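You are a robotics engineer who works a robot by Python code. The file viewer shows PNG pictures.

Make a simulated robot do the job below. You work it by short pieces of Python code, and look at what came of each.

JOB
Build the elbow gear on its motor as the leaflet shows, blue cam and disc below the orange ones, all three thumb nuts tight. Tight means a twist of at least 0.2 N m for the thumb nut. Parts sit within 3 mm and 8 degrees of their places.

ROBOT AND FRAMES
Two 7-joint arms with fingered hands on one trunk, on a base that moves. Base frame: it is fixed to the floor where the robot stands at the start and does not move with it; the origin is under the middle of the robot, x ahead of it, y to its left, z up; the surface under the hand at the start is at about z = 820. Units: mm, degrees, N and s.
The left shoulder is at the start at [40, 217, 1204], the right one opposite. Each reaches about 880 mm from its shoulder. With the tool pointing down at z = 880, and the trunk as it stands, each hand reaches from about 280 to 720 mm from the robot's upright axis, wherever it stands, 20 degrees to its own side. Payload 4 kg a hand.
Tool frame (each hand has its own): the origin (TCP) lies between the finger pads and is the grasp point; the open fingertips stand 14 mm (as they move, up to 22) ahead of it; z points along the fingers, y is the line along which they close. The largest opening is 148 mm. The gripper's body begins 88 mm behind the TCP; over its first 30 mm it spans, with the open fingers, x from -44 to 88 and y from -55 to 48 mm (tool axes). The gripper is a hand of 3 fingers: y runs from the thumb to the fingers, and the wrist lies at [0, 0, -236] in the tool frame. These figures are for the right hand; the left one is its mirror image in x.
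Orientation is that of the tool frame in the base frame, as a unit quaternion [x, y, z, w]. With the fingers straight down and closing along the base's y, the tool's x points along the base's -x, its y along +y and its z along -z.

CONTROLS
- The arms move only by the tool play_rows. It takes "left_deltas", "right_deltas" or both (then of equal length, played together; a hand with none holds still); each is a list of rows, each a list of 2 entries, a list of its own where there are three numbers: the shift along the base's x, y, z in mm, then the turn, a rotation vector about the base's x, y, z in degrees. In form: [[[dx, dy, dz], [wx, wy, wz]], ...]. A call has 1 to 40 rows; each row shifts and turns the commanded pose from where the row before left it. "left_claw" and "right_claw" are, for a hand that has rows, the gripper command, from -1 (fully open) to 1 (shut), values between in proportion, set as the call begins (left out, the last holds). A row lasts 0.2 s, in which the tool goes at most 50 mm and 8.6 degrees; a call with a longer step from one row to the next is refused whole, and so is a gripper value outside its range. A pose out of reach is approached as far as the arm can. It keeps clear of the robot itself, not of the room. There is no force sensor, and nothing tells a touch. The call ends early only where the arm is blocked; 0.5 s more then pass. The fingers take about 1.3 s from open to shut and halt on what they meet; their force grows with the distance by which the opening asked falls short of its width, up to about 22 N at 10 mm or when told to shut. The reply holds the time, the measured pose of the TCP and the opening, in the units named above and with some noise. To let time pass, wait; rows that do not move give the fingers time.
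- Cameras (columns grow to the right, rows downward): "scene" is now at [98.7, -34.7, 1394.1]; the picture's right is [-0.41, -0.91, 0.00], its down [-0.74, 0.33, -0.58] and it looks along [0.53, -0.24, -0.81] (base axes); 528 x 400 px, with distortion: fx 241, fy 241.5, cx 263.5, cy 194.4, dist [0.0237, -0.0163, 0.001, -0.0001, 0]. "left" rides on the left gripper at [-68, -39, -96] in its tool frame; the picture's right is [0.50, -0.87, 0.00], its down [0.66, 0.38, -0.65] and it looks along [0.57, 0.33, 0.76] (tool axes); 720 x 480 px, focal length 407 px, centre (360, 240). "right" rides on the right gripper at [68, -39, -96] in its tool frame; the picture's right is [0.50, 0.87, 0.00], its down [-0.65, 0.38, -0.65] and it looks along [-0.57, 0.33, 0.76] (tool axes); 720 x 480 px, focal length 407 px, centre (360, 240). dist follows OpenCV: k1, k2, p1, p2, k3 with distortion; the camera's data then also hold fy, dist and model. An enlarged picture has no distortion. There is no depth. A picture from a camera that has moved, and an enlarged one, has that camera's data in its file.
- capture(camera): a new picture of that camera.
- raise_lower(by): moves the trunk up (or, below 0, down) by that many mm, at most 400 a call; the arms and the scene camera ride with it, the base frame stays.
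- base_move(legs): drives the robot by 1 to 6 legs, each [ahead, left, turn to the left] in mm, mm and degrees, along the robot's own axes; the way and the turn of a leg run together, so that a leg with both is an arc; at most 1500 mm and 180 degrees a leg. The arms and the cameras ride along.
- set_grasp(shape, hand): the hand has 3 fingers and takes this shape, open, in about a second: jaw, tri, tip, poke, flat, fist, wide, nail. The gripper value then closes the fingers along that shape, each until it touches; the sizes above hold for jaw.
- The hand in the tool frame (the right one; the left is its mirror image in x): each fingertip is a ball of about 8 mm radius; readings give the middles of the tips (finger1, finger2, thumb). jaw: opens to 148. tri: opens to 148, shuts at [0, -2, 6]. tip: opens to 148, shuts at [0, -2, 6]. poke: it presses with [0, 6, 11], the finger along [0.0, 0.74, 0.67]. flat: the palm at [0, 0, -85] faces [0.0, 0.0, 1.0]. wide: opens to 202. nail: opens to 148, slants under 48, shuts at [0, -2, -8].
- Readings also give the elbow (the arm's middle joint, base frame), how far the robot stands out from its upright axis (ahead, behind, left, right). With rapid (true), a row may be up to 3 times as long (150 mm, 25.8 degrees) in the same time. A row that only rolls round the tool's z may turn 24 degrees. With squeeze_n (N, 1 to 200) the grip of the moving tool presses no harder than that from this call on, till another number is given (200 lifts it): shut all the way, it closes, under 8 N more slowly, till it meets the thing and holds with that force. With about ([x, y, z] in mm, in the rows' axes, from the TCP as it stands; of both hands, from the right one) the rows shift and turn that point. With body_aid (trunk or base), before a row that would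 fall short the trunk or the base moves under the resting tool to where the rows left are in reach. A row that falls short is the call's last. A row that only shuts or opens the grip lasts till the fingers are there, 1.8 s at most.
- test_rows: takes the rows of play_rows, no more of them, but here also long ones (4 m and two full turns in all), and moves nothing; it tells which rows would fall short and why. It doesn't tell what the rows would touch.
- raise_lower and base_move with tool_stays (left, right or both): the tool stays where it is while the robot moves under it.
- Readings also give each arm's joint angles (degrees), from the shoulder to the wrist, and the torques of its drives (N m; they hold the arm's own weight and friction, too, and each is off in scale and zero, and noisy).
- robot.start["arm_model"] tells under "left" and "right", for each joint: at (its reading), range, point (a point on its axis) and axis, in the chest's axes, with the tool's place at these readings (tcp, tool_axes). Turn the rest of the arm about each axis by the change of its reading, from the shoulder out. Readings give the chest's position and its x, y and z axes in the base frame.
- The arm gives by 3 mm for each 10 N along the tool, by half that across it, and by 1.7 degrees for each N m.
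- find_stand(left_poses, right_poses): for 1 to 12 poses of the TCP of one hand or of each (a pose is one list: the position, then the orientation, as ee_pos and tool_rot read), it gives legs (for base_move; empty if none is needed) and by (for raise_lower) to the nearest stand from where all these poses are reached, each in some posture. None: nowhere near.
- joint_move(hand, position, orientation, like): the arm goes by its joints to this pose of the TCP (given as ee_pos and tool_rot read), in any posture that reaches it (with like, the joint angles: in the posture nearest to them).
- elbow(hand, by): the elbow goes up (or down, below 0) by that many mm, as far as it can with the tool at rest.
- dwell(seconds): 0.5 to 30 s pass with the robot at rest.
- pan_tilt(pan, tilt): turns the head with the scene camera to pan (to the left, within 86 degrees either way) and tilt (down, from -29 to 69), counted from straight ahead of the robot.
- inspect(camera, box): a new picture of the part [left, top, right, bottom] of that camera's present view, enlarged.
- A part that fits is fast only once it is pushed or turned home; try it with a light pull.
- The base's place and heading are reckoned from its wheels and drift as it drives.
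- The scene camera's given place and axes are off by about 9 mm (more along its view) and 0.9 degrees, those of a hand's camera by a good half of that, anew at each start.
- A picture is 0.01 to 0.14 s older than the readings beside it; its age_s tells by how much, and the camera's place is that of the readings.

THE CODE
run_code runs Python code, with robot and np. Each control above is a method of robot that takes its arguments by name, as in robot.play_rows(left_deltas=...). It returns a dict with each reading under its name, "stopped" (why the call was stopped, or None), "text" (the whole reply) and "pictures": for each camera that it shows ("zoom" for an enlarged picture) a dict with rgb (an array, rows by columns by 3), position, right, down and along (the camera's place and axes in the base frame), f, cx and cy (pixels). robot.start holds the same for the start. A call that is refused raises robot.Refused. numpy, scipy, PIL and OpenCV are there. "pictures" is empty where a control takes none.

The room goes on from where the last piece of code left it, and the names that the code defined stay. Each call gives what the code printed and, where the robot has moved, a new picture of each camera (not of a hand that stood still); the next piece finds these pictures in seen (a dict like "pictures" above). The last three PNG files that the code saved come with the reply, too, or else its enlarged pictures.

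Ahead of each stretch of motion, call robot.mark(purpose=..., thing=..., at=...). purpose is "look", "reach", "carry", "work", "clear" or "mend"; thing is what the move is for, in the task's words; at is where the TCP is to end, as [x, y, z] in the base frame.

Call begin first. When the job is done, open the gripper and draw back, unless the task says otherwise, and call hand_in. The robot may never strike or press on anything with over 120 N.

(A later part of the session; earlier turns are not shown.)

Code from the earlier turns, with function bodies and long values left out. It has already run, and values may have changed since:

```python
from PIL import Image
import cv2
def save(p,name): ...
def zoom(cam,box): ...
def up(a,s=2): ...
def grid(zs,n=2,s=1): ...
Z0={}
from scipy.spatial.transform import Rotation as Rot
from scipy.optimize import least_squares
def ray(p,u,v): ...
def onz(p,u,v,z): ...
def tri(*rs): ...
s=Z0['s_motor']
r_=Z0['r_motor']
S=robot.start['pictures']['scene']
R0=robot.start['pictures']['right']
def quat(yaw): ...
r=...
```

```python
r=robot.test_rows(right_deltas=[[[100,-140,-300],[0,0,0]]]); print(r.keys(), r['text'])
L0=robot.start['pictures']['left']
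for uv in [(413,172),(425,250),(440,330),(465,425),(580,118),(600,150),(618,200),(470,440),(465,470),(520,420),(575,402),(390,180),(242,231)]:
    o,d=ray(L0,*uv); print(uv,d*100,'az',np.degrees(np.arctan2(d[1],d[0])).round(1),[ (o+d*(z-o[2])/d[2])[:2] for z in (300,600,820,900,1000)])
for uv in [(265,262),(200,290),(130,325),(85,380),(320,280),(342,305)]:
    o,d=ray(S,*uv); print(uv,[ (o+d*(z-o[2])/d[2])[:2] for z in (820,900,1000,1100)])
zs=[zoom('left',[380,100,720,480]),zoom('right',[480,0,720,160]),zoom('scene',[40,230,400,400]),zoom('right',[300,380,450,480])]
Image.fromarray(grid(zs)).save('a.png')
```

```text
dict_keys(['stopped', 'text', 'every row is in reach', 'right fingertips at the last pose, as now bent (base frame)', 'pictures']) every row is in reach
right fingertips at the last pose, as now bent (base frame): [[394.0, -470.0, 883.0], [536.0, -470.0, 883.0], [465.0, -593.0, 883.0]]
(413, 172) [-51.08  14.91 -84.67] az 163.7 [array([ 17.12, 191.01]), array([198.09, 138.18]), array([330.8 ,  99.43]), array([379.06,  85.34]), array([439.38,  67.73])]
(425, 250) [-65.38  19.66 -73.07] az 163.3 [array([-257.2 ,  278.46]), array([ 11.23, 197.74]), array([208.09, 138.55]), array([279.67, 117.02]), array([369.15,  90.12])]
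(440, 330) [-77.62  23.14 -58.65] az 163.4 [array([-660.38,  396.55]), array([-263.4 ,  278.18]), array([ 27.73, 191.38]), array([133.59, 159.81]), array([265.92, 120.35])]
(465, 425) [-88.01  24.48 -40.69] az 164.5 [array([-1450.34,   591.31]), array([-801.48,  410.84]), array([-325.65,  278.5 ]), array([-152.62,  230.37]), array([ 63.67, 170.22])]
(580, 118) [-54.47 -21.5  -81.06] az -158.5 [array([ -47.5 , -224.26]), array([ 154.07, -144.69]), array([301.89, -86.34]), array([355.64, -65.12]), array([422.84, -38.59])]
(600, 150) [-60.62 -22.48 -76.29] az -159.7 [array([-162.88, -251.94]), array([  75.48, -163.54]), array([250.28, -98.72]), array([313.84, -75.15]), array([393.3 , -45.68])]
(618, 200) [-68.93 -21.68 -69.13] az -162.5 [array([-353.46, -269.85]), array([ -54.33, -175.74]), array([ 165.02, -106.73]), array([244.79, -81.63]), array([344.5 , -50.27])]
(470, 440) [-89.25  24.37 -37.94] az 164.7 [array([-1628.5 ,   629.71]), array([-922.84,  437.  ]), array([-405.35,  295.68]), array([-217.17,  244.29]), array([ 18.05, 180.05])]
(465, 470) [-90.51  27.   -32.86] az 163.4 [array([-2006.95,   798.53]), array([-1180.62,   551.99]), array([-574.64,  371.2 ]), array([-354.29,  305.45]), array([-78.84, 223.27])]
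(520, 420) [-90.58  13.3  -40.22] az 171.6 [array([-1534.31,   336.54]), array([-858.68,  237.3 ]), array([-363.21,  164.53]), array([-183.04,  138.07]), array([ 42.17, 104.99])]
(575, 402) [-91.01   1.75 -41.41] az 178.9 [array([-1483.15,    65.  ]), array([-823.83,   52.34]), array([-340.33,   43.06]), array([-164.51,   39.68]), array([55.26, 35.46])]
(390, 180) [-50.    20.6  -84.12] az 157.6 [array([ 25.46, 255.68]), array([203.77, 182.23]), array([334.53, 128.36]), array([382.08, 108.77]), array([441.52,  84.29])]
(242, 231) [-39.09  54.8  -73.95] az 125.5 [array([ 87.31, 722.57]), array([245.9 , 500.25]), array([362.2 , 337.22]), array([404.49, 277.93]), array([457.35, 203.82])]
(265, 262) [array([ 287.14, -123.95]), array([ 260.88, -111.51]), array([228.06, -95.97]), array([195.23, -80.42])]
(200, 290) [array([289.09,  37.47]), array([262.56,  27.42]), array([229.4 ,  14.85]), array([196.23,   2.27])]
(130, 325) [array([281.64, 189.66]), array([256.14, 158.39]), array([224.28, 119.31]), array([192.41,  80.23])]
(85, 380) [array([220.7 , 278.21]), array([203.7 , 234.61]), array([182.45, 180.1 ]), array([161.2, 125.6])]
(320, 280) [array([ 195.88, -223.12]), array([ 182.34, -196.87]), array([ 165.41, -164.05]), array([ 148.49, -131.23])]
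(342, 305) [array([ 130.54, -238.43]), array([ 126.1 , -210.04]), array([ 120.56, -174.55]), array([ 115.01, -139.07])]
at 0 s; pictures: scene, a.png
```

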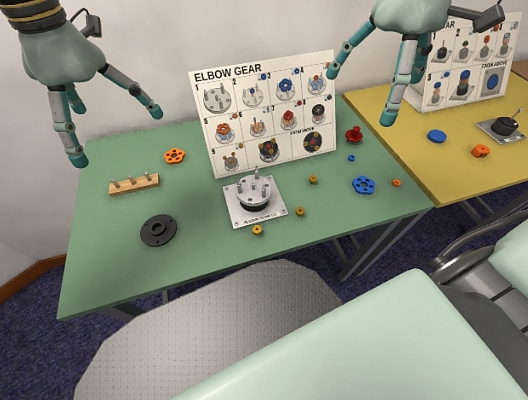

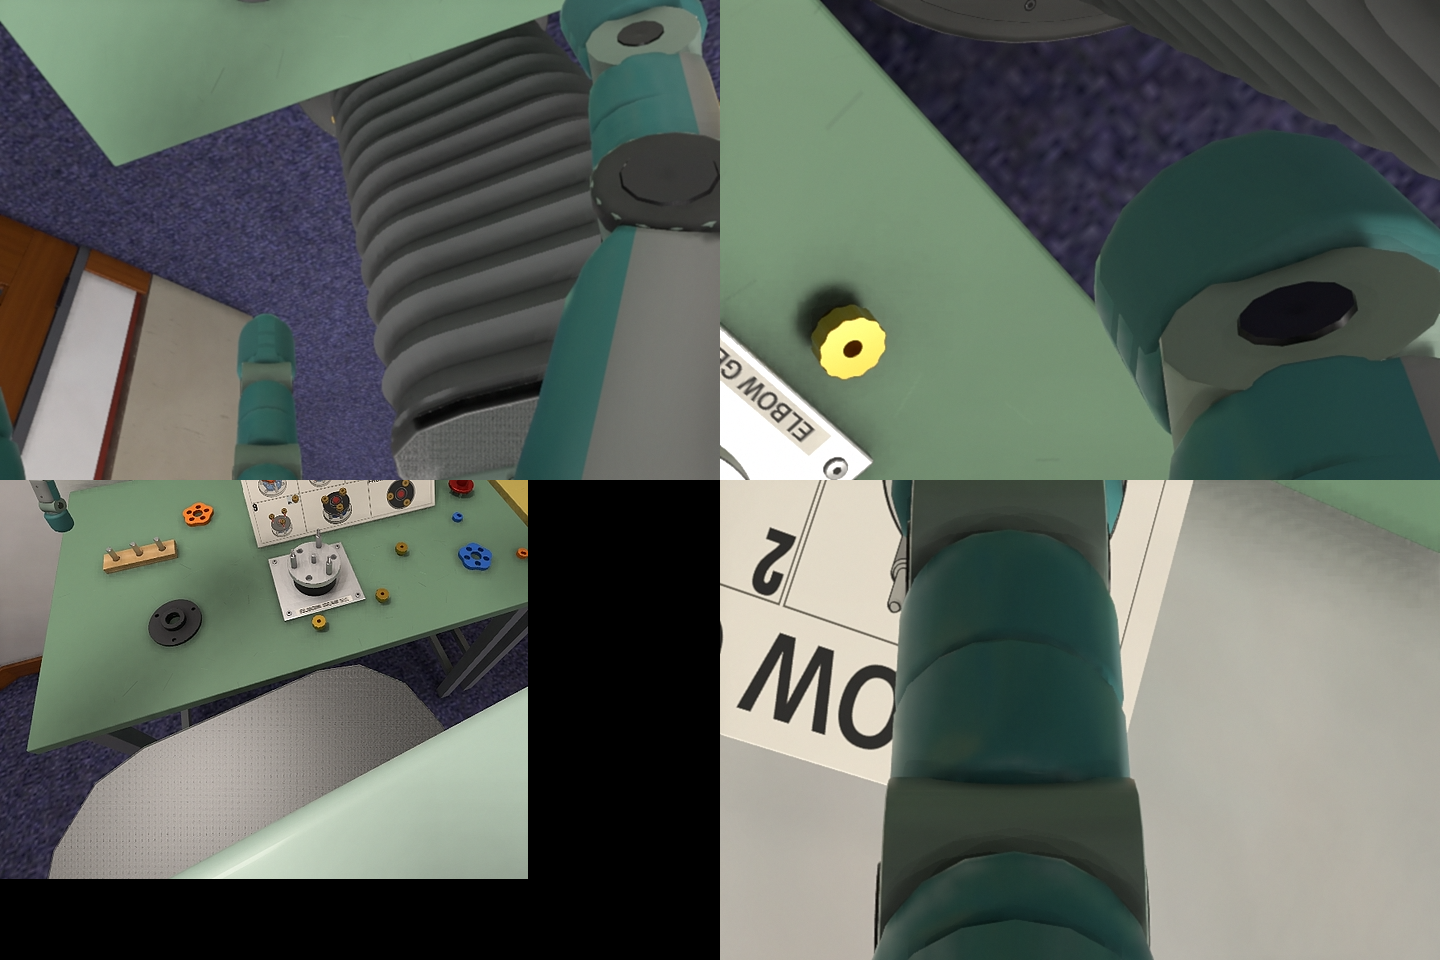

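```python
AM=robot.start['arm_model']
def fk(h,q,full=False):
    m=AM[h]; Rm=np.eye(3); t=np.zeros(3); pts=[]
    for i in range(7):
        a=np.array(m['axis'][i]);a=a/np.linalg.norm(a);p=np.array(m['point'][i])
        pts.append(Rm@p+t)
        Ri=Rot.from_rotvec(a*np.radians(q[i]-m['at'][i])).as_matrix()
        t=t+Rm@(p-Ri@p); Rm=Rm@Ri
    T=Rm@np.array(m['tcp'])+t; A=Rm@np.array(m['tool_axes']).T
    return (T,A,pts) if full else (T,A)
for h in ('left','right'):
    T,A,pts=fk(h,AM[h]['at'],True)
    W=T-236*A[:,2]
    print(h,np.linalg.norm(pts[3]-pts[1]),np.linalg.norm(W-pts[3]))
    for e in (2,10,20,30,40,60,144):
        q=list(AM[h]['at']);q[3]=e;T,A,pts=fk(h,q,True);print(e,np.linalg.norm(T-236*A[:,2]-pts[1]).round(),end='; ')
    print()
Rp=[[487,-520,825],[347,-580,825],[560,-580,850],[478,-175,875],[478,-175,950],[454,-357,835],[373,-264,835]]
Lp=[[726,0,825],[665,132,850],[490,95,830],[478,-175,875],[478,-175,950]]
for ry,ly in ((0,0),(90,-90),(180,180)):
    r=robot.find_stand(right_poses=[p+quat(ry) for p in Rp],left_poses=[p+quat(ly) for p in Lp]); print(r['text'])
r=robot.find_stand(right_poses=[p+quat(0) for p in Rp+[[370,-139,835]]],left_poses=[p+quat(0) for p in Lp]); print(r['text'])
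for P in ([487,-520,825],[560,-580,850],[478,-175,875],[370,-139,835],[300,-20,835],[260,-20,835],[400,-20,875],[330,-20,875]):
    d=np.array(P)-np.array(robot.start['right_ee_pos'])
    r=robot.test_rows(right_deltas=[[[d[0],d[1],-200],[0,0,0]],[[0,0,d[2]+200],[0,0,0]]]); print(P,r['text'].split('right fingertips')[0])
```

```text
left 366.48998622063334 279.5098439325527
2 644.0; 10 646.0; 20 644.0; 30 637.0; 40 626.0; 60 589.0; 144 269.0; 
right 366.472181754632 279.31276671860167
2 644.0; 10 646.0; 20 644.0; 30 637.0; 40 626.0; 60 589.0; 144 269.0; 
legs: [[150.0, -150.0, 0.0], [0.0, 0.0, -15.0]]
by: -300.0
legs: [[150.0, -150.0, 0.0], [0.0, 0.0, -15.0]]
by: -300.0
legs: [[150.0, -150.0, 0.0], [0.0, 0.0, -15.0]]
by: -300.0
legs: [[150.0, -150.0, 0.0], [0.0, 0.0, -15.0]]
by: -300.0
[487, -520, 825] right hand would fall short: row 2 (row 2: joint 1 at its end (1 is at the shoulder); short by 24.0 mm and 0.0 degrees; another posture of the arm reaches the last pose; with body_aid the robot looks for a place from which the rows are in reach)

[560, -580, 850] right hand would fall short: row 1, 2 (row 1: joint 1 at its end (1 is at the shoulder); short by 8.0 mm and 0.0 degrees; another posture of the arm reaches the last pose; with body_aid the robot looks for a place from which the rows are in reach)

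[478, -175, 875] right hand would fall short: row 2 (row 2: joint 1, 2 at its end (1 is at the shoulder); short by 99.0 mm and 0.0 degrees; another posture of the arm reaches the last pose; with body_aid the robot looks for a place from which the rows are in reach)

[370, -139, 835] right hand would fall short: row 2 (row 2: joint 1, 2 at its end (1 is at the shoulder); short by 134.0 mm and 0.0 degrees; another posture of the arm reaches the last pose; with body_aid the robot looks for a place from which the rows are in reach)

[300, -20, 835] right hand would fall short: row 1, 2 (row 1: joint 1, 2 at its end (1 is at the shoulder); short by 114.0 mm and 0.0 degrees; another posture of the arm reaches the last pose; with body_aid the robot looks for a place from which the rows are in reach)

[260, -20, 835] right hand would fall short: row 1, 2 (row 1: joint 1, 2, 4 at its end (1 is at the shoulder); short by 121.0 mm and 0.0 degrees; the last pose is in reach with the trunk moved by -100.0 mm; with body_aid the robot looks for a place from which the rows are in reach)

[400, -20, 875] right hand would fall short: row 1, 2 (row 1: joint 1, 2 at its end (1 is at the shoulder); short by 117.0 mm and 0.0 degrees; another posture of the arm reaches the last pose; with body_aid the robot looks for a place from which the rows are in reach)

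[330, -20, 875] right hand would fall short: row 1, 2 (row 1: joint 1, 2 at its end (1 is at the shoulder); short by 113.0 mm and 0.0 degrees; another posture of the arm reaches the last pose; with body_aid the robot looks for a place from which the rows are in reach)
at 0 s; pictures: scene
```

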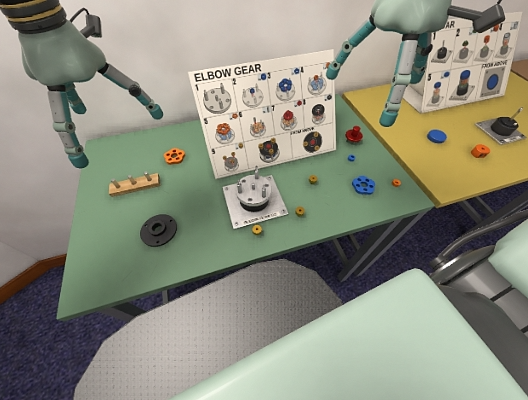

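```python
def proj(p,X):
    X=np.atleast_2d(X)-p['position']
    z=X@p['along']; x=X@p['right']/z; y=X@p['down']/z
    if p.get('dist') is not None:
        k1,k2,p1,p2,k3=p['dist']; r2=x*x+y*y; k=1+k1*r2+k2*r2**2+k3*r2**3
        x,y=x*k+2*p1*x*y+p2*(r2+2*x*x), y*k+p1*(r2+2*y*y)+2*p2*x*y
    return np.stack([p['cx']+p['f']*x,p['cy']+p.get('fy',p['f'])*y],1)
def topdown(p,c,half,n=480,gridstep=None):
    # picture: right = +x, up = +y
    g=(np.arange(n)+.5)/n*2*half-half
    X,Y=np.meshgrid(c[0]+g,c[1]-g)
    uv=proj(p,np.stack([X.ravel(),Y.ravel(),np.full(n*n,c[2])],1)).reshape(n,n,2).astype(np.float32)
    im=cv2.remap(np.ascontiguousarray(p['rgb']),uv[...,0],uv[...,1],cv2.INTER_CUBIC)
    if gridstep:
        im=im.copy()
        for k in np.arange(-np.floor(half/gridstep),np.floor(half/gridstep)+1):
            for j in np.arange(-np.floor(half/gridstep),np.floor(half/gridstep)+1):
                cv2.circle(im,(int(round(n/2+k*gridstep*n/2/half-.5)),int(round(n/2+j*gridstep*n/2/half-.5))),1 if (k or j) else 2,(255,0,255),-1)
    return im
def zbox(cam,uv,k=6):
    W,H=(528,400) if cam=='scene' else (720,480)
    w,h=W/k,H/k
    l=float(np.clip(uv[0]-w/2,0,W-w)); t=float(np.clip(uv[1]-h/2,0,H-h))
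    return [int(round(l)),int(round(t)),int(round(l+w)),int(round(t+h))]
Z0['r_shaft']=zoom('right',zbox('right',(455,190)))
Z0['s_ocam']=zoom('scene',zbox('scene',(378,178)))
ims=[topdown(Z0['r_shaft'],onz(Z0['r_motor'],337,287,890),10,gridstep=2),
topdown(Z0['s_motor'],onz(Z0['s_motor'],370/1.5,165/1.5,890),10,gridstep=2),
topdown(Z0['r_cam'],onz(Z0['r_cam'],522,103,830),16,gridstep=2),
topdown(Z0['s_ocam'],onz(S,396,182,830),18,gridstep=2),
topdown(Z0['s_ocam'],onz(S,363,184,830),45,gridstep=10),
topdown(Z0['s_left'],onz(S,174,156,830),45,gridstep=10)]
Image.fromarray(grid(ims,3)).save('a.png')
```

```text
at 0 s; pictures: a.png
```

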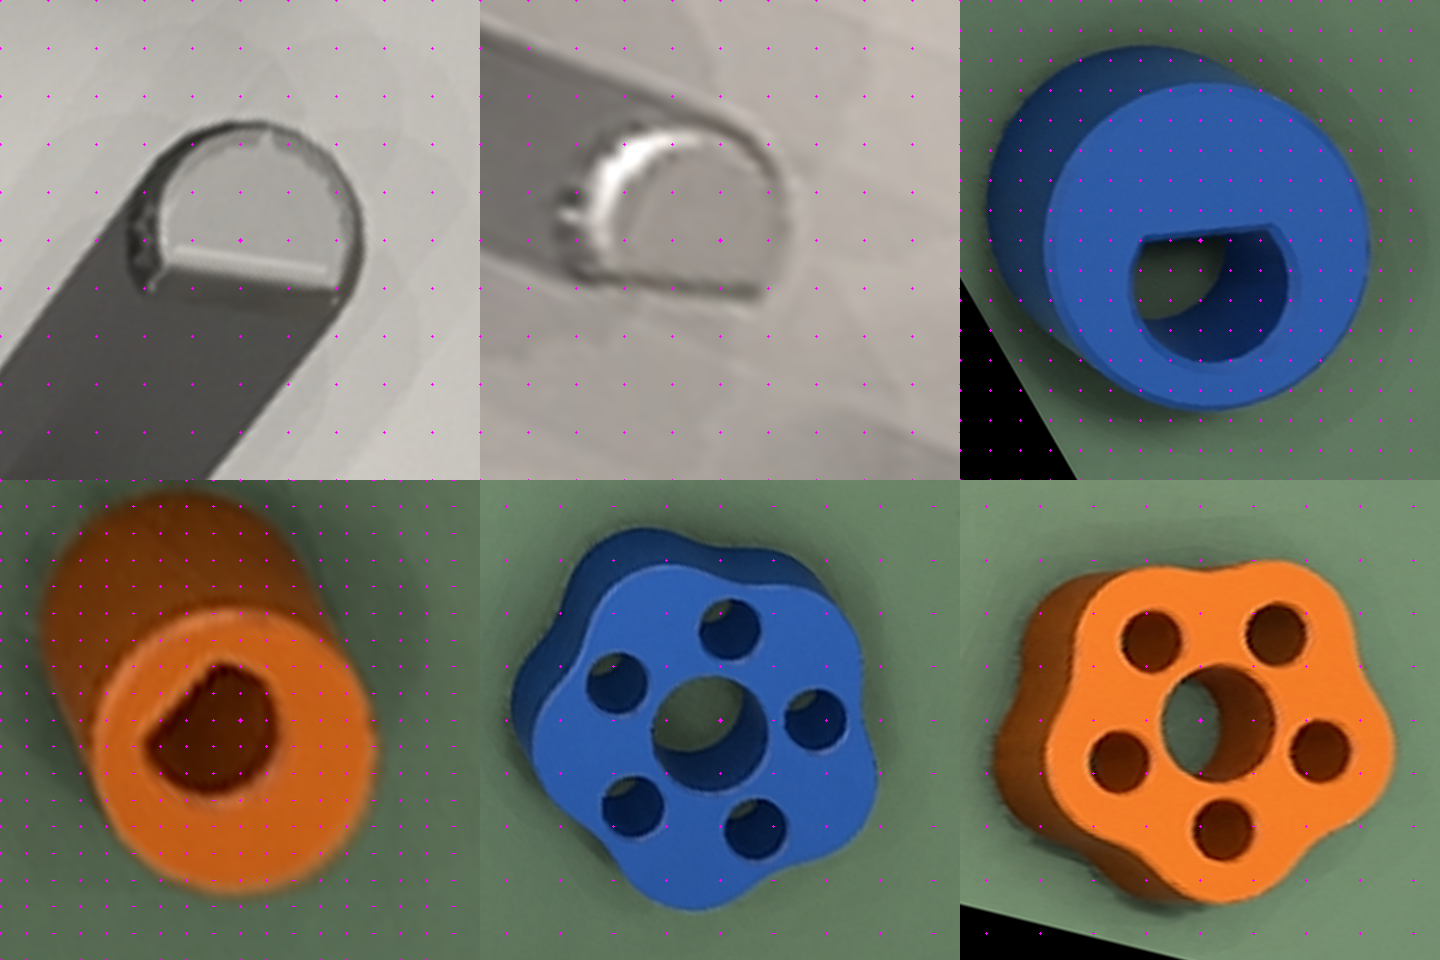

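```python
def Rz(a): return Rot.from_euler('z',a,degrees=True).as_matrix()
RD=np.diag([-1.,1,-1])
def Ryaw(a): return Rz(a)@RD
RNG=np.array(AM['right']['range'])
def ik(h,P,Rw,chest,Rc,q0,elbz=None,wq=0.02):
    Pl=Rc.T@(np.array(P,float)-chest); Rl=Rc.T@Rw
    def f(q):
        T,A,pts=fk(h,q,True)
        e=[*(T-Pl),*(np.degrees(Rot.from_matrix(A@Rl.T).as_rotvec())*3)]
        if elbz is not None: e.append(0.2*((Rc@pts[3]+chest)[2]-elbz))
        return np.r_[e,wq*(q-q0)]
    s=least_squares(f,np.clip(q0,RNG[:,0]+1,RNG[:,1]-1),bounds=(RNG[:,0],RNG[:,1]))
    T,A,pts=fk(h,s.x,True)
    return s.x,np.linalg.norm(s.fun[:6]),Rc@pts[3]+chest
hd=-10; Rc=Rz(hd); chest=np.array([71,-101,0])+Rc@np.array([4.5,-1.2,1204.3])
def tow(P): return P
for sgn in (1,-1):
  print('wrist sign',sgn)
  for n,P in [('bcam',[487,-520,825]),('ocam',[347,-580,825]),('red',[560,-580,855]),('motor',[478,-175,875]),('motorhi',[478,-175,960]),('nutB',[510,-198,920]),('nutC',[442,-190,920]),('nut1',[370,-139,835])]:
    for ez in (1150,1250):
        best=None
        for q7 in (-120,0,120):
            q,e,el=ik('right',P,Ryaw(0),chest,Rc,np.array([60,60,-50,80,-60*sgn,100*sgn,q7]),ez,0.005)
            if best is None or e<best[1]-.05: best=(q,e,el)
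        print(n,ez,best[0].round(),round(best[1],1),best[2].round())
```

```text
wrist sign 1
bcam 1150 [  77.   55.  -98.   95. -124.   86.   98.] 0.0 [ 250. -637. 1150.]
bcam 1250 [ 104.   44. -144.   95.  -95.   54.  109.] 0.0 [ 300. -605. 1250.]
ocam 1150 [  55.   78.  -79.  115. -132.   87.   94.] 0.0 [ 103. -682. 1150.]
ocam 1250 [ 111.   70. -147.  115. -117.   63.  107.] 0.5 [ 149. -678. 1231.]
red 1150 [  78.   47.  -91.   70. -122.   93.   75.] 0.0 [ 289. -612. 1150.]
red 1250 [ 103.   37. -146.   70.  -74.   61.   79.] 0.0 [ 331. -577. 1250.]
motor 1150 [  82.   14.  -98.  106. -131.  100.  142.] 0.0 [ 413. -444. 1150.]
motor 1250 [  99.    8. -120.  106. -108.   70.  155.] 0.0 [ 425. -411. 1250.]
motorhi 1150 [  80.   14.  -80.  108. -140.  125.  129.] 0.0 [ 414. -443. 1150.]
motorhi 1250 [  98.   14. -102.  108. -114.   94.  145.] 0.0 [ 416. -442. 1250.]
nutB 1150 [  81.   17.  -87.  102. -135.  112.  128.] 0.0 [ 408. -458. 1150.]
nutB 1250 [  99.   14. -111.  102. -109.   82.  142.] 0.0 [ 415. -443. 1250.]
nutC 1150 [  81.   18.  -89.  117. -135.  112.  142.] 0.0 [ 404. -467. 1150.]
nutC 1250 [  99.   15. -110.  117. -114.   83.  156.] 0.0 [ 412. -451. 1250.]
nut1 1150 [  83.    7. -111.  122. -134.   90.  172.] 0.0 [ 426. -401. 1150.]
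nut1 1250 [ 100.   -3. -129.  122. -120.   60. -170.] 0.0 [ 436. -343. 1250.]
wrist sign -1
bcam 1150 [ 77.  55. -98.  95. 106. -86. -32.] 0.0 [ 250. -637. 1150.]
bcam 1250 [ 104.   44. -144.   95.  113.  -54.  -43.] 0.0 [ 300. -605. 1250.]
ocam 1150 [ 55.  78. -79. 115.  99. -87. -36.] 0.0 [ 103. -682. 1150.]
ocam 1250 [ 111.   70. -147.  115.   97.  -63.  -39.] 0.5 [ 149. -678. 1231.]
red 1150 [ 78.  47. -91.  70. 114. -93. -49.] 0.0 [ 289. -612. 1150.]
red 1250 [ 103.   37. -146.   70.  139.  -61.  -68.] 0.0 [ 331. -577. 1250.]
motor 1150 [  82.   14.  -98.  106.  110. -100.   23.] 0.0 [ 413. -444. 1150.]
motor 1250 [  99.    8. -120.  106.  111.  -70.   14.] 0.0 [ 425. -411. 1250.]
motorhi 1150 [  80.   14.  -80.  108.  127. -125.   36.] 0.0 [ 414. -443. 1150.]
motorhi 1250 [  98.   14. -102.  108.  122.  -94.   21.] 0.0 [ 416. -442. 1250.]
nutB 1150 [  81.   17.  -87.  102.  118. -112.   21.] 0.0 [ 408. -458. 1150.]
nutB 1250 [  99.   14. -111.  102.  118.  -82.    9.] 0.0 [ 415. -443. 1250.]
nutC 1150 [  81.   18.  -89.  117.  118. -112.   35.] 0.0 [ 404. -467. 1150.]
nutC 1250 [  99.   15. -110.  117.  114.  -83.   24.] 0.0 [ 412. -451. 1250.]
nut1 1150 [  83.    7. -111.  122.   98.  -90.   45.] 0.0 [ 426. -401. 1150.]
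nut1 1250 [ 100.   -3. -129.  122.   93.  -60.   42.] 0.0 [ 436. -343. 1250.]
at 0 s; pictures: none, as the robot has not moved
```

```python
LOG=[]   # readings after each move
def rec(r,tag=''):
    global last
    last=r; LOG.append((tag,{k:v for k,v in r.items() if k not in('pictures','text')}))
    if r.get('stopped'): print('STOPPED',r['stopped'])
    return r
def pose(h,r=None):
    r=r or last
    return np.array(r[h+'_ee_pos'],float),Rot.from_quat(r[h+'_tool_rot']).as_matrix()
def yawof(Rm):
    M=Rm@RD; return np.degrees(np.arctan2(M[1,0]-M[0,1],M[0,0]+M[1,1]))
def show(h):
    P,Rm=pose(h); print(h,P,'yaw %.2f'%yawof(Rm),'z axis',np.degrees(Rm[:2,2]),'open',last[h+'_opening'],'q',last[h+'_joint angles'],'elbow',last[h+'_elbow'],'t',last['clock'])
rec(robot.start,'start')
robot.mark(purpose='reach',thing='blue cam',at=[487,-520,826])
r=rec(robot.base_move(legs=[[80,-95,-10]]),'base'); print(r['text']); print(r['pictures'].keys())
```

```text
clock: 2.1
left_ee_pos: [591.9, -126.3, 1144.6]
left_tool_rot: [0.085, 0.996, 0.0, 0.0]
left_opening: 148.0
left_shape: jaw
left_fingertips: [[-71.0, 40.5, 5.9], [70.9, 41.0, 5.6], [-0.3, -82.4, 5.9]]
left_joint angles: [114.5, 18.2, -96.2, 82.7, -105.9, 116.0, -64.5]
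left_joint torques: [18.91, -1.28, 6.39, -2.16, 0.0, -0.13, -0.03]
left_elbow: [485.0, 129.3, 1349.8]
right_ee_pos: [366.3, -528.7, 1187.8]
right_tool_rot: [0.086, 0.996, 0.001, 0.0]
right_opening: 148.1
right_shape: jaw
right_fingertips: [[70.8, 41.2, 6.1], [-71.1, 40.5, 5.5], [0.7, -82.3, 6.3]]
right_joint angles: [-6.8, 136.1, 13.2, 111.2, -73.1, 92.1, 87.0]
right_joint torques: [9.0, 12.6, 2.72, -3.38, -0.1, -0.11, 0.01]
right_elbow: [91.1, -575.7, 1467.2]
trunk travel left (down, up): [-375.0, 131.0]
robot x, y, heading: [69.4, -100.1, -9.8]
stands out: [610.0, 276.0, 370.0, 545.0]
chest position: [76.0, -101.9, 1202.6]
chest axes: [[0.9851, -0.1722, -0.0031], [0.1722, 0.9851, 0.0002], [0.003, -0.0008, 1.0]]
head pan, tilt: [-24.3, 54.2]
dict_keys([])
at 2 s; pictures: scene, right, left
```

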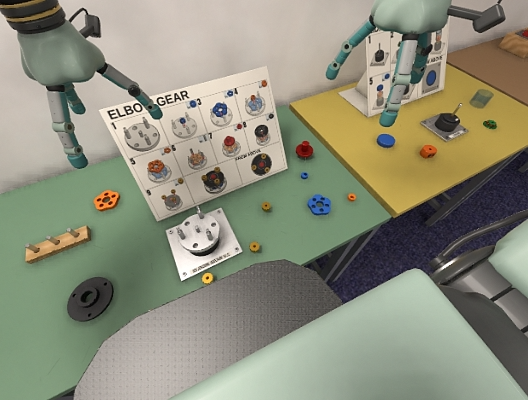

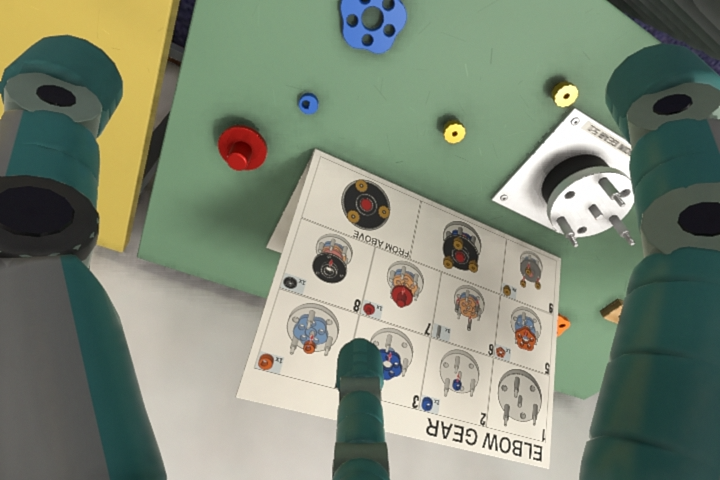

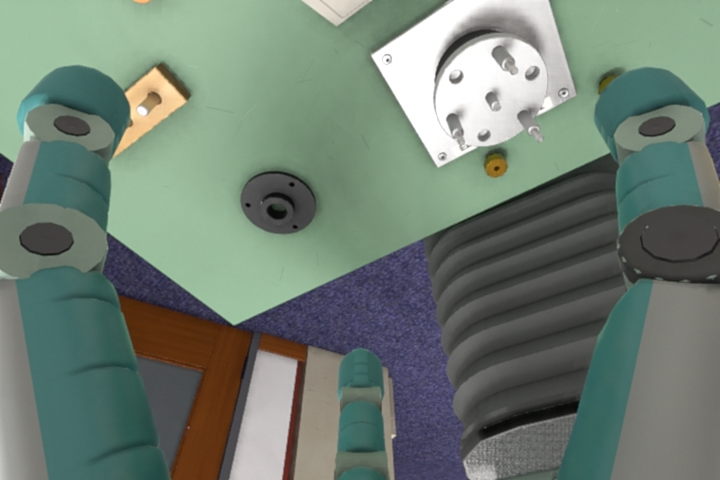

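```python
V={}; STOP={}
for k,p in Z0.items():
    V['0'+k]=dict(p,cam={'s':'scene','r':'right','l':'left'}[k[0]],stop=0)
STOP[0]=LOG[0][1]
def snap(name,cam,box=None):
    p=zoom(cam,box) if box is not None else robot.capture(camera=cam)['pictures'][cam]
    sid=len(LOG)-1; STOP[sid]=LOG[-1][1]
    V[name]=dict(p,cam=cam,stop=sid); return V[name]
for c in ('scene','right','left'):
    V['0'+c]=dict(robot.start['pictures'][c],cam=c,stop=0); snap('1'+c,c)
    print(V['1'+c]['position'],seen[c]['position'])
snap('1l_motor','left',[380,10,620,170]); snap('1l_top','left',[410,35,590,155])
snap('1r_motor','right',[480,110,690,250]); snap('1s_motor','scene',[155,205,260,285])
snap('1r_disc','right',zbox('right',(372,20))); snap('1r_cam','right',zbox('right',(275,130),5))
snap('1r_nut','right',[430,70,590,177]); snap('1l_cover','left',zbox('left',(278,203)))
snap('1s_right','scene',[280,138,384,217]); snap('1s_nut','scene',[195,198,305,285]); snap('1s_cover','scene',zbox('scene',(90,298))); snap('1s_left','scene',[15,185,130,272])
Image.fromarray(grid([V[k] for k in('1l_top','1r_motor','1r_disc','1r_cam')])).save('a.png')
Image.fromarray(grid([V[k] for k in('1s_motor','1s_right','1s_nut','1s_left')],2,1.5)).save('b.png')
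for h in ('left','right'):
    for i in (0,1):
        P,Rm=pose(h,LOG[i][1]); p=V[f'{i}{h}']
        print(h,Rm.T@(p['position']-P),Rm.T@p['right']*1000,Rm.T@p['along']*1000)
```

```text
[ 162.3 -150.9 1394.3] [ 162.3 -150.9 1394.3]
[ 292.8 -555.8 1284. ] [ 292.8 -555.8 1284. ]
[ 650.6 -176.2 1241.7] [ 650.6 -176.2 1241.7]
left [-68.81 -38.4  -95.94] [ 499.9 -866.1    2.3] [564.89 328.1  757.13]
left [-66.31 -39.23 -97.1 ] [ 501.35 -865.16   -1.2 ] [565.73 326.66 757.1 ]
right [ 69.22 -40.55 -95.68] [502.93 864.3   -0.47] [-564.74  329.02  756.86]
right [ 67.78 -39.11 -96.27] [499.31 866.44   0.51] [-566.37  326.    756.85]
at 2 s; pictures: a.png, b.png
```

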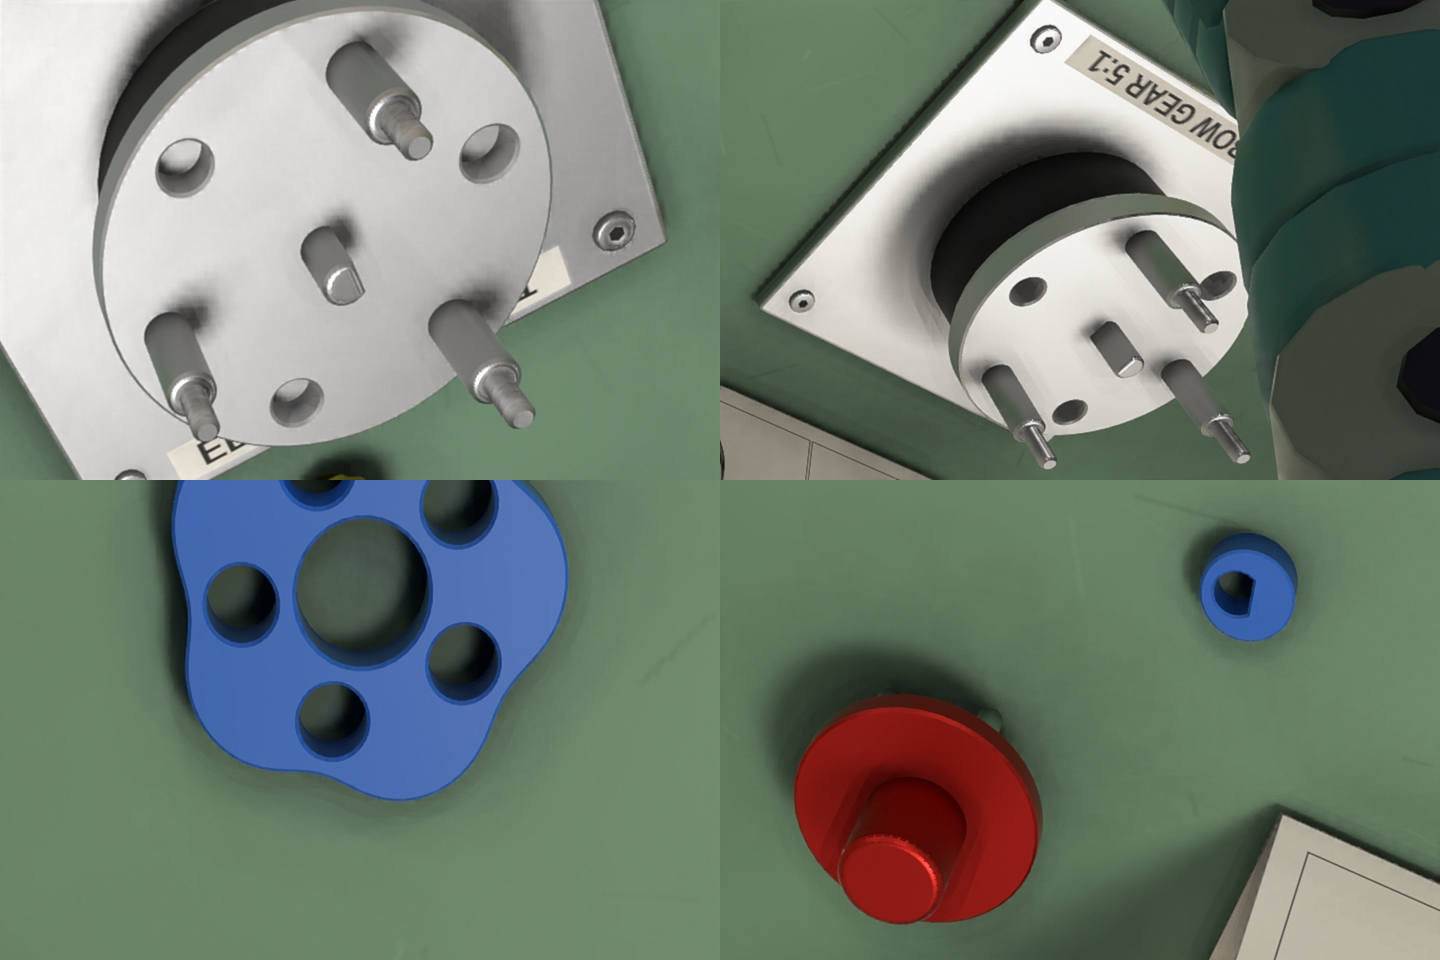

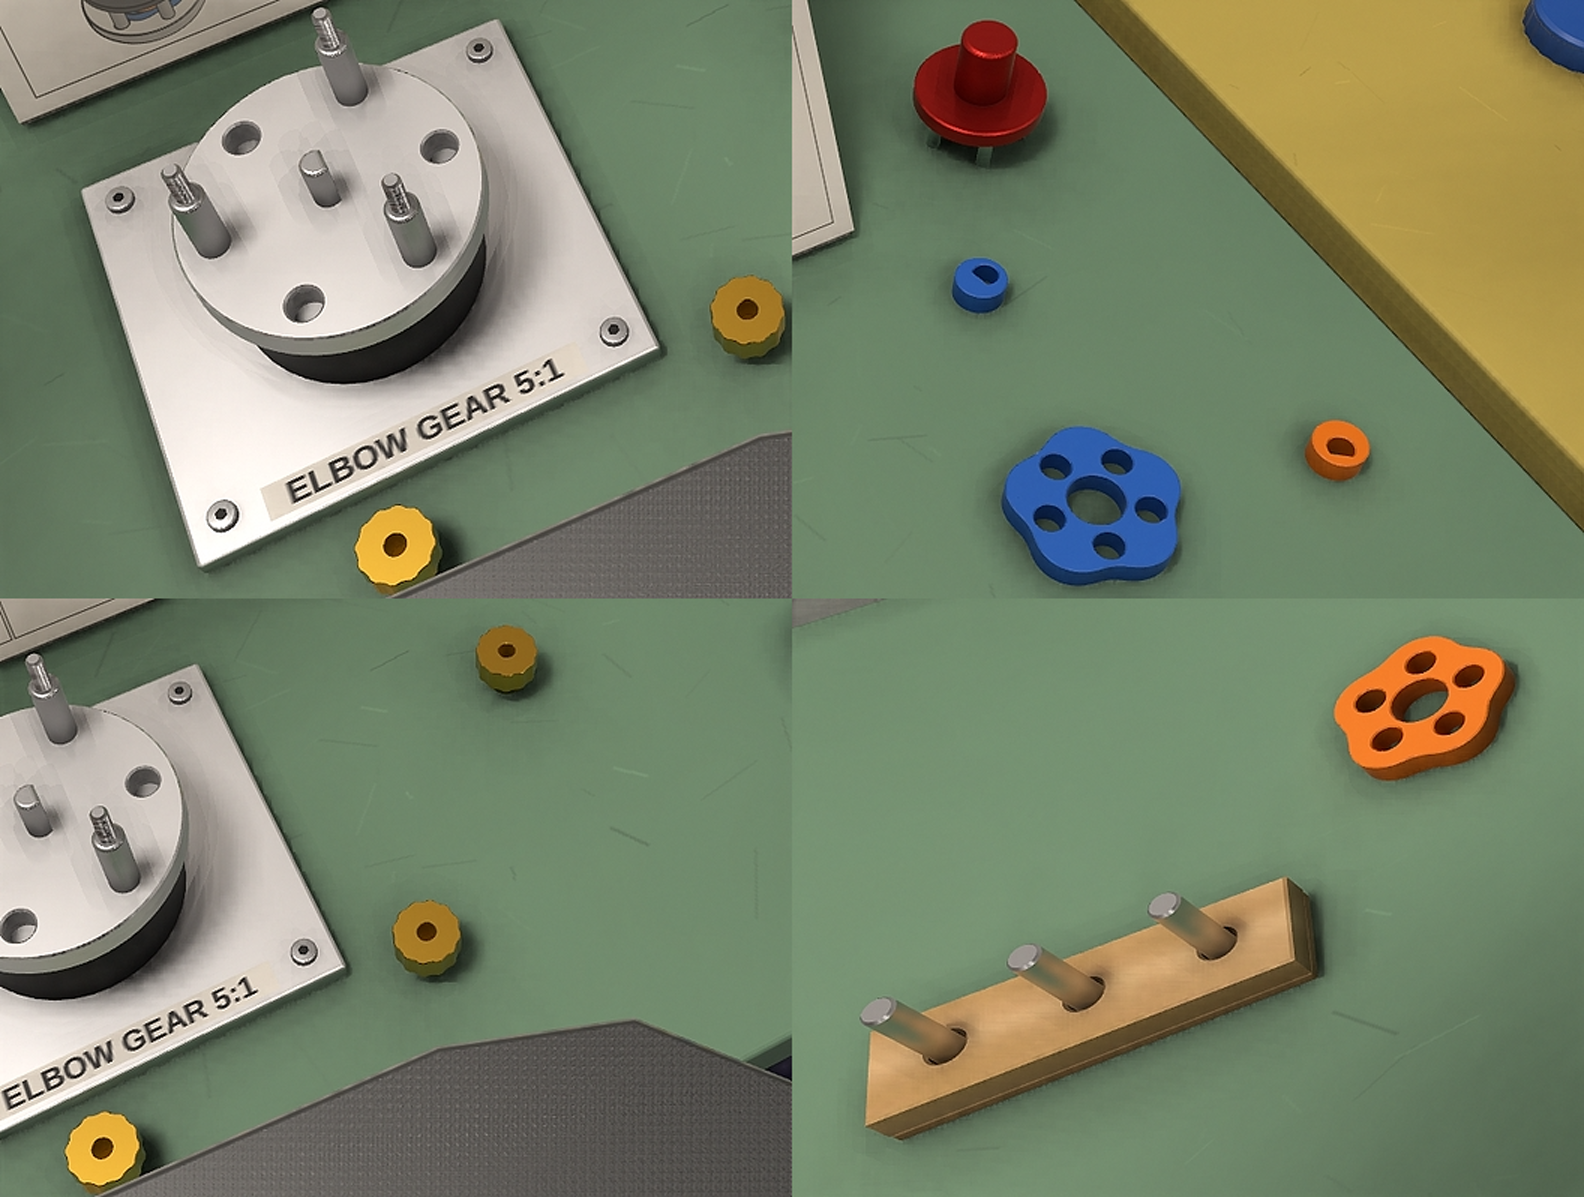

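```python
def camR(p): return np.stack([p['right'],p['down'],p['along']],1)
for c in ('scene','right','left'):
    a,b=V['0'+c],V['1'+c]
    M=camR(b)@camR(a).T; rv=Rot.from_matrix(M).as_rotvec(degrees=True)
    print(c,np.round(rv,3),b['position']-M@a['position'],b['position']-Rz(-9.9)@a['position'])
for h in ('left','right'):
    for i in (0,1):
        r=LOG[i][1]; T,A=fk(h,r[h+'_joint angles']); Rc_=np.array(r['chest axes']).T
        print(h,Rc_@T+r['chest position'],r[h+'_ee_pos'],(np.array(r['chest axes'])@T+r['chest position']))
```

```text
scene [-0.06 -0.04 -9.91] [  71.96 -101.21    0.03] [ 71.04 -99.75   0.2 ]
right [ -0.05  -0.01 -10.  ] [ 71.79 -99.18   0.13] [ 70.93 -98.44   0.5 ]
left [-0.18  0.   -9.85] [  69.73 -104.89    0.88] [  70.26 -100.6     0.8 ]
left [ 511.67   64.89 1148.32] [515.7, 63.7, 1145.1] [ 512.09   64.76 1152.11]
left [ 586.5  -123.04 1146.8 ] [591.9, -126.3, 1144.6] [ 563.73   51.4  1149.83]
right [ 361.48 -370.95 1191.3 ] [366.5, -371.8, 1187.9] [ 361.57 -370.97 1194.98]
right [ 363.81 -526.51 1190.55] [366.3, -528.7, 1187.8] [ 490.86 -403.69 1193.09]
at 2 s; pictures: none, as the robot has not moved
```

```python
from scipy.ndimage import map_coordinates, gaussian_filter
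from scipy.sparse import lil_matrix
MOUNT={c:np.zeros(6) for c in ('scene','right','left')}   # camera-frame shift (mm), rotvec (deg)
DSTOP={}
OBS=[]  # (view, point, u, v, sigma px)
PTS={}
def corr(p,m=None,d=None):
    m=MOUNT[p['cam']] if m is None else m
    if d is None: d=DSTOP.get((p['cam'],p['stop']),np.zeros(6))
    R_=camR(p); U,_,Vt=np.linalg.svd(R_); R_=U@Vt
    pos=p['position']+R_@m[:3]+d[:3]
    R_=Rot.from_rotvec(np.radians(d[3:])).as_matrix()@R_@Rot.from_rotvec(np.radians(m[3:])).as_matrix()
    if p['stop']==0:
        g=DRIFT; pos=Rz(g[2])@pos+np.r_[g[:2],0]; R_=Rz(g[2])@R_
    q=dict(p); q.update(position=pos,right=R_[:,0],down=R_[:,1],along=R_[:,2]); return q
DRIFT=np.zeros(3)
def addobs(view,d,scale=1,off=(0,0),sig=1.5):
    for k,(u,v) in d.items():
        OBS[:]=[o for o in OBS if not(o[0]==view and o[1]==k)]
        OBS.append((view,k,(u-off[0]+.5)/scale-.5,(v-off[1]+.5)/scale-.5,sig))
addobs('0s_motor',dict(A=(240,141),B=(400,15),C=(465,181),h3=(286,148),h1=(493,184),h2=(342,313),s1=(219,526),s2=(131,211),s3=(641,413),s4=(516,118),n1=(403,575)),1.5,sig=1)
addobs('0r_motor',dict(A=(469,439),B=(197,409),C=(412,219),h1=(210,157),h2=(476,189),h3=(279,361),s1=(643,104),s2=(296,401)))
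addobs('0r_nut',dict(n2=(863,611),n1=(1316,894),s3=(926,775)),off=(720,480))
addobs('0l_nut',dict(s1=(878,90),n1=(1250,238)),off=(720,0))
addobs('0s_cover',dict(c1=(1069,847),c2=(1294,805),c3=(1176,997)),1.5,(792,598.5),1)
addobs('0l_cover',dict(c1=(177,200),c2=(466,98),c3=(399,400)))
addobs('0r_cover',dict(c1=(335,845),c2=(207,721),c3=(485,662)),off=(0,480))
addobs('0r_pins',dict(p1=(1012,294),p2=(1113,351),p3=(1208,405)),off=(720,0))
addobs('0s_left',dict(p1=(1201,316),p2=(1055,348),p3=(905,379),od=(1457,157)),1.5,(792,0),1)
addobs('1s_left',dict(p1=(1164,906),p2=(1023,957),p3=(877,1010),od=(1420,699)),1.5,(792,598.5),1)
addobs('1l_top',dict(B=(420,148),C=(520,415),A=(207,433),h3=(185,168),h1=(489,153),h2=(297,402),s3=(617,233)))
addobs('1r_motor',dict(C=(1211,327),A=(1243,458),B=(1049,464),h1=(1028,291),h3=(1069,411),s3=(1047,41),s4=(803,302)),off=(720,0))
addobs('1s_motor',dict(A=(170,171),B=(320,14),C=(390,180),h3=(241,137),h1=(440,146),h2=(304,303),s1=(221,514),s2=(118,198),s3=(614,329),s4=(479,49),n1=(395,544),n2=(747,308)),1.5,sig=1)
addobs('1s_nut',dict(n3=(506,650),n2=(426,931),n1=(102,1148)),1.5,(0,598.5),1)
addobs('1s_right',dict(bd=(1096,499),bcam=(980,277),ocam=(1339,443),red=(989,38),lf=(853,232)),1.5,(792,0),1)
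addobs('0s_right',dict(bd=(354,1134),bcam=(240,890),ocam=(645,1115),red=(286,627),lf=(99,825)),1.5,(0,598.5),1)
addobs('1r_disc',dict(bd=(363,592)),off=(0,480))
addobs('1r_cam',dict(bcam=(1248,595),red=(890,880),lf=(1281,815)),off=(720,480))
addobs('0r_cam',dict(bcam=(521,583),lf=(603,932)),off=(0,480))
addobs('1right',dict(n3=(455,132),n2=(566,95),lfTR=(237,398),lfTL=(549,468),lfBL=(562,257)),sig=1)
addobs('0right',dict(n3=(313,80),lfBL=(433,243),lfTL=(381,456)),sig=1)
addobs('1scene',dict(lfTR=(266,66),lfTL=(97,111),lfBL=(157,221)),sig=1)
addobs('0scene',dict(lfTR=(332,49),lfTL=(188,64),lfBL=(215,178)),sig=1)
addobs('1left',dict(s1=(443,156),s2=(387,59),n1=(497,166),c1=(248,205),c2=(292,184),c3=(296,227)),sig=1)
def bundle(verbose=True,sp=0.6,sr=0.1):
    global DRIFT
    names=sorted({o[1] for o in OBS})
    names=[n for n in names if len({(V[o[0]]['cam'],V[o[0]]['stop']) for o in OBS if o[1]==n})>1]
    for n in names:
        if n not in PTS: PTS[n]=tri(*[ray(corr(V[o[0]]),o[2],o[3]) for o in OBS if o[1]==n])[0]
    ob=[o for o in OBS if o[1] in names]
    st=sorted({(V[o[0]]['cam'],V[o[0]]['stop']) for o in ob}); cams=['scene','right','left']
    byv={}
    for o in ob: byv.setdefault(o[0],[]).append(o)
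    x0=np.r_[np.concatenate([MOUNT[c] for c in cams]),DRIFT,np.concatenate([DSTOP.get(s,np.zeros(6)) for s in st]),np.concatenate([PTS[n] for n in names])]
    n0=21+6*len(st)
    sig=np.r_[[4,4,7,.55,.55,.55],[2.5,2.5,4,.33,.33,.33]*2,[3,3,.4],[sp]*3+[sr]*3 if 0 else np.tile([sp]*3+[sr]*3,len(st))]
    def f(x):
        global DRIFT
        DRIFT=x[18:21]; X=x[n0:].reshape(-1,3); e=[]
        for v,os_ in byv.items():
            p=V[v]; i=cams.index(p['cam']); j=st.index((p['cam'],p['stop']))
            q=corr(p,x[6*i:6*i+6],x[21+6*j:27+6*j])
            uv=proj(q,X[[names.index(o[1]) for o in os_]])
            e.append(((uv-np.array([o[2:4] for o in os_]))/np.array([o[4] for o in os_])[:,None]).ravel())
        e=np.concatenate(e); e=e/(1+(e/3)**2)**.25
        return np.r_[e,x[:n0]/sig]
    s=least_squares(f,x0,x_scale='jac',max_nfev=30); x=s.x; e=f(x)
    for i,c in enumerate(cams): MOUNT[c]=x[6*i:6*i+6]
    for j,k in enumerate(st): DSTOP[k]=x[21+6*j:27+6*j]
    for n,X in zip(names,x[n0:].reshape(-1,3)): PTS[n]=X
    sd=np.sqrt(np.diag(np.linalg.inv(s.jac.T@s.jac)))
    if verbose:
        for i,c in enumerate(cams): print(c,MOUNT[c],'+-',sd[6*i:6*i+6])
        print('drift',DRIFT,'rms',np.sqrt(np.mean(e[:2*len(ob)]**2)).round(2))
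        oo=[o for v in byv for o in byv[v]]
        for o,ee in zip(oo,e[:2*len(ob)].reshape(-1,2)):
            if np.hypot(*ee)>2.5: print('  off',o[0],o[1],ee)
        if verbose>1:
            for k,n in enumerate(names): print(n,PTS[n],'+-',sd[n0+3*k:n0+3*k+3])
bundle(2)
print(DSTOP)
```

```text
scene [  2.43  -5.98 -11.22   0.03   0.41   0.12] +- [2.18 2.48 3.25 0.22 0.2  0.21]
right [ 3.51 -1.73 -0.01 -0.35  0.47 -0.35] +- [2.07 2.03 2.72 0.21 0.18 0.19]
left [-0.18 -2.89 -1.69  0.08  0.11  0.13] +- [2.29 2.05 2.49 0.22 0.21 0.21]
drift [0.59 0.32 0.05] rms 0.53
  off 0scene lfTL [-1.  5.]
A [ 473.7  -140.64  928.07] +- [2.45 2.35 2.98]
B [ 498.94 -201.21  928.15] +- [2.41 2.19 2.96]
C [ 434.37 -192.68  927.72] +- [2.41 2.2  2.94]
bcam [ 489.5  -538.94  829.15] +- [2.76 2.64 3.7 ]
bd [ 380.49 -503.69  830.32] +- [2.7  2.47 3.54]
c1 [512.67 120.96 824.21] +- [3.06 3.65 3.94]
c2 [498.89  56.54 824.67] +- [2.93 3.3  3.8 ]
c3 [450.15 100.69 824.57] +- [2.98 3.52 3.83]
h1 [ 464.09 -215.92  879.51] +- [2.5  2.22 3.2 ]
h2 [ 438.75 -155.4   879.44] +- [2.54 2.36 3.23]
h3 [ 503.78 -163.65  879.15] +- [2.55 2.36 3.25]
lf [ 543.81 -515.31  823.38] +- [2.84 2.6  3.77]
lfBL [ 590.53 -101.25  822.66] +- [3.55 3.34 4.68]
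lfTL [ 742.31 -114.54 1079.12] +- [3.78 3.05 3.15]
lfTR [ 695.53 -530.37 1080.62] +- [4.31 2.71 3.31]
n1 [ 370.91 -144.51  840.61] +- [2.69 2.46 3.44]
n2 [ 374.12 -276.29  841.08] +- [2.63 2.18 3.41]
n3 [ 456.75 -369.44  840.87] +- [2.7  2.25 3.74]
ocam [ 347.45 -600.86  827.93] +- [3.5  5.31 6.22]
od [744.25  -5.59 824.32] +- [5.37 3.3  5.55]
p1 [662.31  83.48 864.4 ] +- [3.3  3.56 3.88]
p2 [668.03 128.11 864.28] +- [3.4  3.81 3.96]
p3 [674.12 172.73 864.06] +- [3.51 4.07 4.05]
red [ 563.78 -598.33  873.63] +- [2.94 2.88 3.66]
s1 [ 415.   -103.19  828.49] +- [2.71 2.6  3.52]
s2 [ 539.8  -118.73  827.36] +- [2.77 2.6  3.68]
s3 [ 398.06 -237.64  829.  ] +- [2.63 2.25 3.49]
s4 [ 522.22 -253.15  828.17] +- [2.7  2.28 3.59]
{('left', 0): array([-0.05, -0.35, -0.04, -0.06,  0.01,  0.06]), ('left', 1): array([ 0.23,  0.25, -0.04,  0.04, -0.01, -0.06]), ('right', 0): array([ 0.09,  0.16, -0.29,  0.02, -0.01, -0.01]), ('right', 1): array([-0.26,  0.02,  0.23,  0.  , -0.01,  0.07]), ('scene', 0): array([-0.01,  0.2 ,  0.17,  0.01, -0.  ,  0.01]), ('scene', 1): array([-0.  , -0.28, -0.03, -0.02,  0.01, -0.02])}
at 2 s; pictures: none, as the robot has not moved
```

```python
chest=np.array(last['chest position'])+[3,-1,-2]; Rc=Rz(-9.9)
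qn=np.array(last['right_joint angles'])
for ez in (1130,1180,1230):
    q,e,el=ik('right',[489,-539,950],Ryaw(67.5),chest,Rc,np.array([80,55,-90,95,-120,100,30]),ez,0.005); print(q.round(),e,el)
    for t in np.linspace(0,1,9):
        T,A,pts=fk('right',qn+(q-qn)*t,True); print('   ',(Rc@T+chest).round(),(Rc@A)[:,2],(Rc@pts[3]+chest).round())
ql=np.array(last['left_joint angles'])
for n,P in [('park',[520,70,980]),('odisc',[744,-6,828]),('rack',[668,128,865]),('cover',[487,93,835]),('motor',[469,-178,900])]:
    for ez in (1150,1250):
        q,e,el=ik('left',P,Ryaw(0),chest,Rc,ql,ez,0.005); print(n,q.round(),round(e,1),el.round())
print(robot.test_rows(left_deltas=[[[-70,196,-165],[0,0,110]]])['text'])
```

```text
[  67.   56.  -60.   99. -147.  129.    5.] 0.0010605144097849356 [ 235.72 -643.18 1130.03]
    [ 367. -527. 1190.] [ 0.01 -0.   -1.  ] [  93. -575. 1465.]
    [ 339. -592. 1175.] [ 0.06  0.02 -1.  ] [  46. -613. 1420.]
    [ 316. -636. 1139.] [ 0.09  0.06 -0.99] [  17. -644. 1364.]
    [ 308. -659. 1091.] [ 0.09  0.11 -0.99] [   9. -667. 1301.]
    [ 319. -661. 1039.] [ 0.08  0.15 -0.99] [  24. -681. 1241.]
    [ 347. -646.  993.] [ 0.05  0.18 -0.98] [  58. -687. 1188.]
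    [ 388. -617.  961.] [ 0.01  0.17 -0.99] [ 109. -682. 1150.]
    [ 437. -580.  946.] [-0.01  0.11 -0.99] [ 171. -668. 1130.]
    [ 489. -539.  950.] [ 0.  0. -1.] [ 236. -643. 1130.]
[  83.   59.  -83.   99. -130.  112.   16.] 0.0003382338469975853 [ 233.27 -651.53 1180.01]
    [ 367. -527. 1190.] [ 0.01 -0.   -1.  ] [  93. -575. 1465.]
    [ 336. -594. 1174.] [ 0.08  0.04 -1.  ] [  39. -612. 1422.]
    [ 313. -637. 1135.] [ 0.12  0.1  -0.99] [   5. -641. 1364.]
    [ 306. -655. 1082.] [ 0.14  0.17 -0.98] [  -3. -664. 1302.]
    [ 321. -650. 1028.] [ 0.12  0.23 -0.96] [  14. -680. 1243.]
    [ 352. -628.  982.] [ 0.09  0.26 -0.96] [  53. -686. 1196.]
    [ 394. -597.  953.] [ 0.04  0.24 -0.97] [ 108. -684. 1168.]
    [ 441. -565.  942.] [ 0.    0.16 -0.99] [ 171. -673. 1162.]
    [ 489. -539.  950.] [ 0.  0. -1.] [ 233. -652. 1180.]
[ 100.   59. -107.   99. -116.   96.   23.] 0.00020510654199186915 [ 236.25 -649.61 1229.99]
    [ 367. -527. 1190.] [ 0.01 -0.   -1.  ] [  93. -575. 1465.]
    [ 333. -598. 1172.] [ 0.1   0.06 -0.99] [  31. -612. 1420.]
    [ 309. -639. 1127.] [ 0.16  0.15 -0.98] [  -6. -641. 1359.]
    [ 307. -649. 1068.] [ 0.18  0.24 -0.95] [ -13. -664. 1293.]
    [ 328. -634. 1010.] [ 0.17  0.32 -0.93] [  10. -680. 1234.]
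    [ 365. -603.  966.] [ 0.12  0.36 -0.93] [  57. -687. 1194.]
    [ 407. -568.  940.] [ 0.06  0.33 -0.94] [ 117. -684. 1178.]
    [ 449. -543.  935.] [ 0.01  0.21 -0.98] [ 181. -672. 1191.]
    [ 489. -539.  950.] [ 0. -0. -1.] [ 236. -650. 1230.]
park [  75.   52.  -68.  122. -139.  131.  -59.] 0.0 [ 438.  329. 1150.]
park [ 103.   53. -105.  122. -116.   99.  -42.] 0.0 [ 434.  334. 1250.]
odisc [  83.   17. -109.   45. -103.   84.  -78.] 0.0 [ 514.  126. 1150.]
odisc [  94.   11. -147.   48.  -60.   64.  -78.] 3.7 [ 518.   95. 1204.]
rack [  79.   47.  -91.   82. -125.   96.  -74.] 0.0 [ 456.  303. 1150.]
rack [ 103.   39. -136.   82.  -89.   65.  -65.] 0.0 [ 477.  267. 1250.]
cover [  78.   56. -103.  125. -135.   90.  -35.] 0.0 [ 418.  352. 1150.]
cover [ 105.   46. -141.  125. -121.   60.  -17.] 0.0 [ 455.  305. 1250.]
motor [  82.   13.  -93.  108. -133.  107.  -19.] 0.0 [ 514.   97. 1150.]
motor [  99.    9. -114.  108. -110.   77.   -5.] 0.0 [ 513.   73. 1250.]
every row is in reach
left fingertips at the last pose, as now bent (base frame): [[467.0, 133.0, 975.0], [492.0, -7.0, 975.0], [601.0, 85.0, 975.0]]
at 2 s; pictures: scene
```

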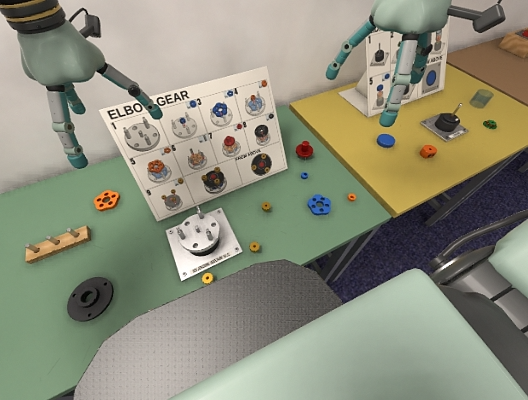

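```python
CMD={}
for h in ('left','right'): CMD[h]=list(pose(h))
robot.mark(purpose='reach',thing='blue cam',at=[489,-539,950])
r=rec(robot.joint_move(hand='right',position=[489,-539,950],orientation=quat(67.5),like=[83,59,-83,99,-130,112,16]),'hover bcam')
CMD['right']=[np.array([489.,-539,950]),Ryaw(67.5)]
show('right'); show('left'); print(r['chest position'],r['trunk travel left (down, up)'])
```

```text
right [ 489.2 -539.9  949.6] yaw 67.32 z axis [0.03 0.16] open 148.1 q [81.0, 59.2, -80.4, 100.1, -131.4, 113.1, 16.1] elbow [230.6, -651.1, 1177.6] t 6.7
left [ 592.3 -127.4 1143.2] yaw -9.87 z axis [0.01 0.11] open 148.0 q [114.4, 18.2, -96.4, 83.0, -105.8, 115.7, -64.1] elbow [482.1, 133.4, 1352.2] t 6.7
[76.5, -103.3, 1205.9] [-375.0, 131.0]
at 7 s; pictures: scene, right
```

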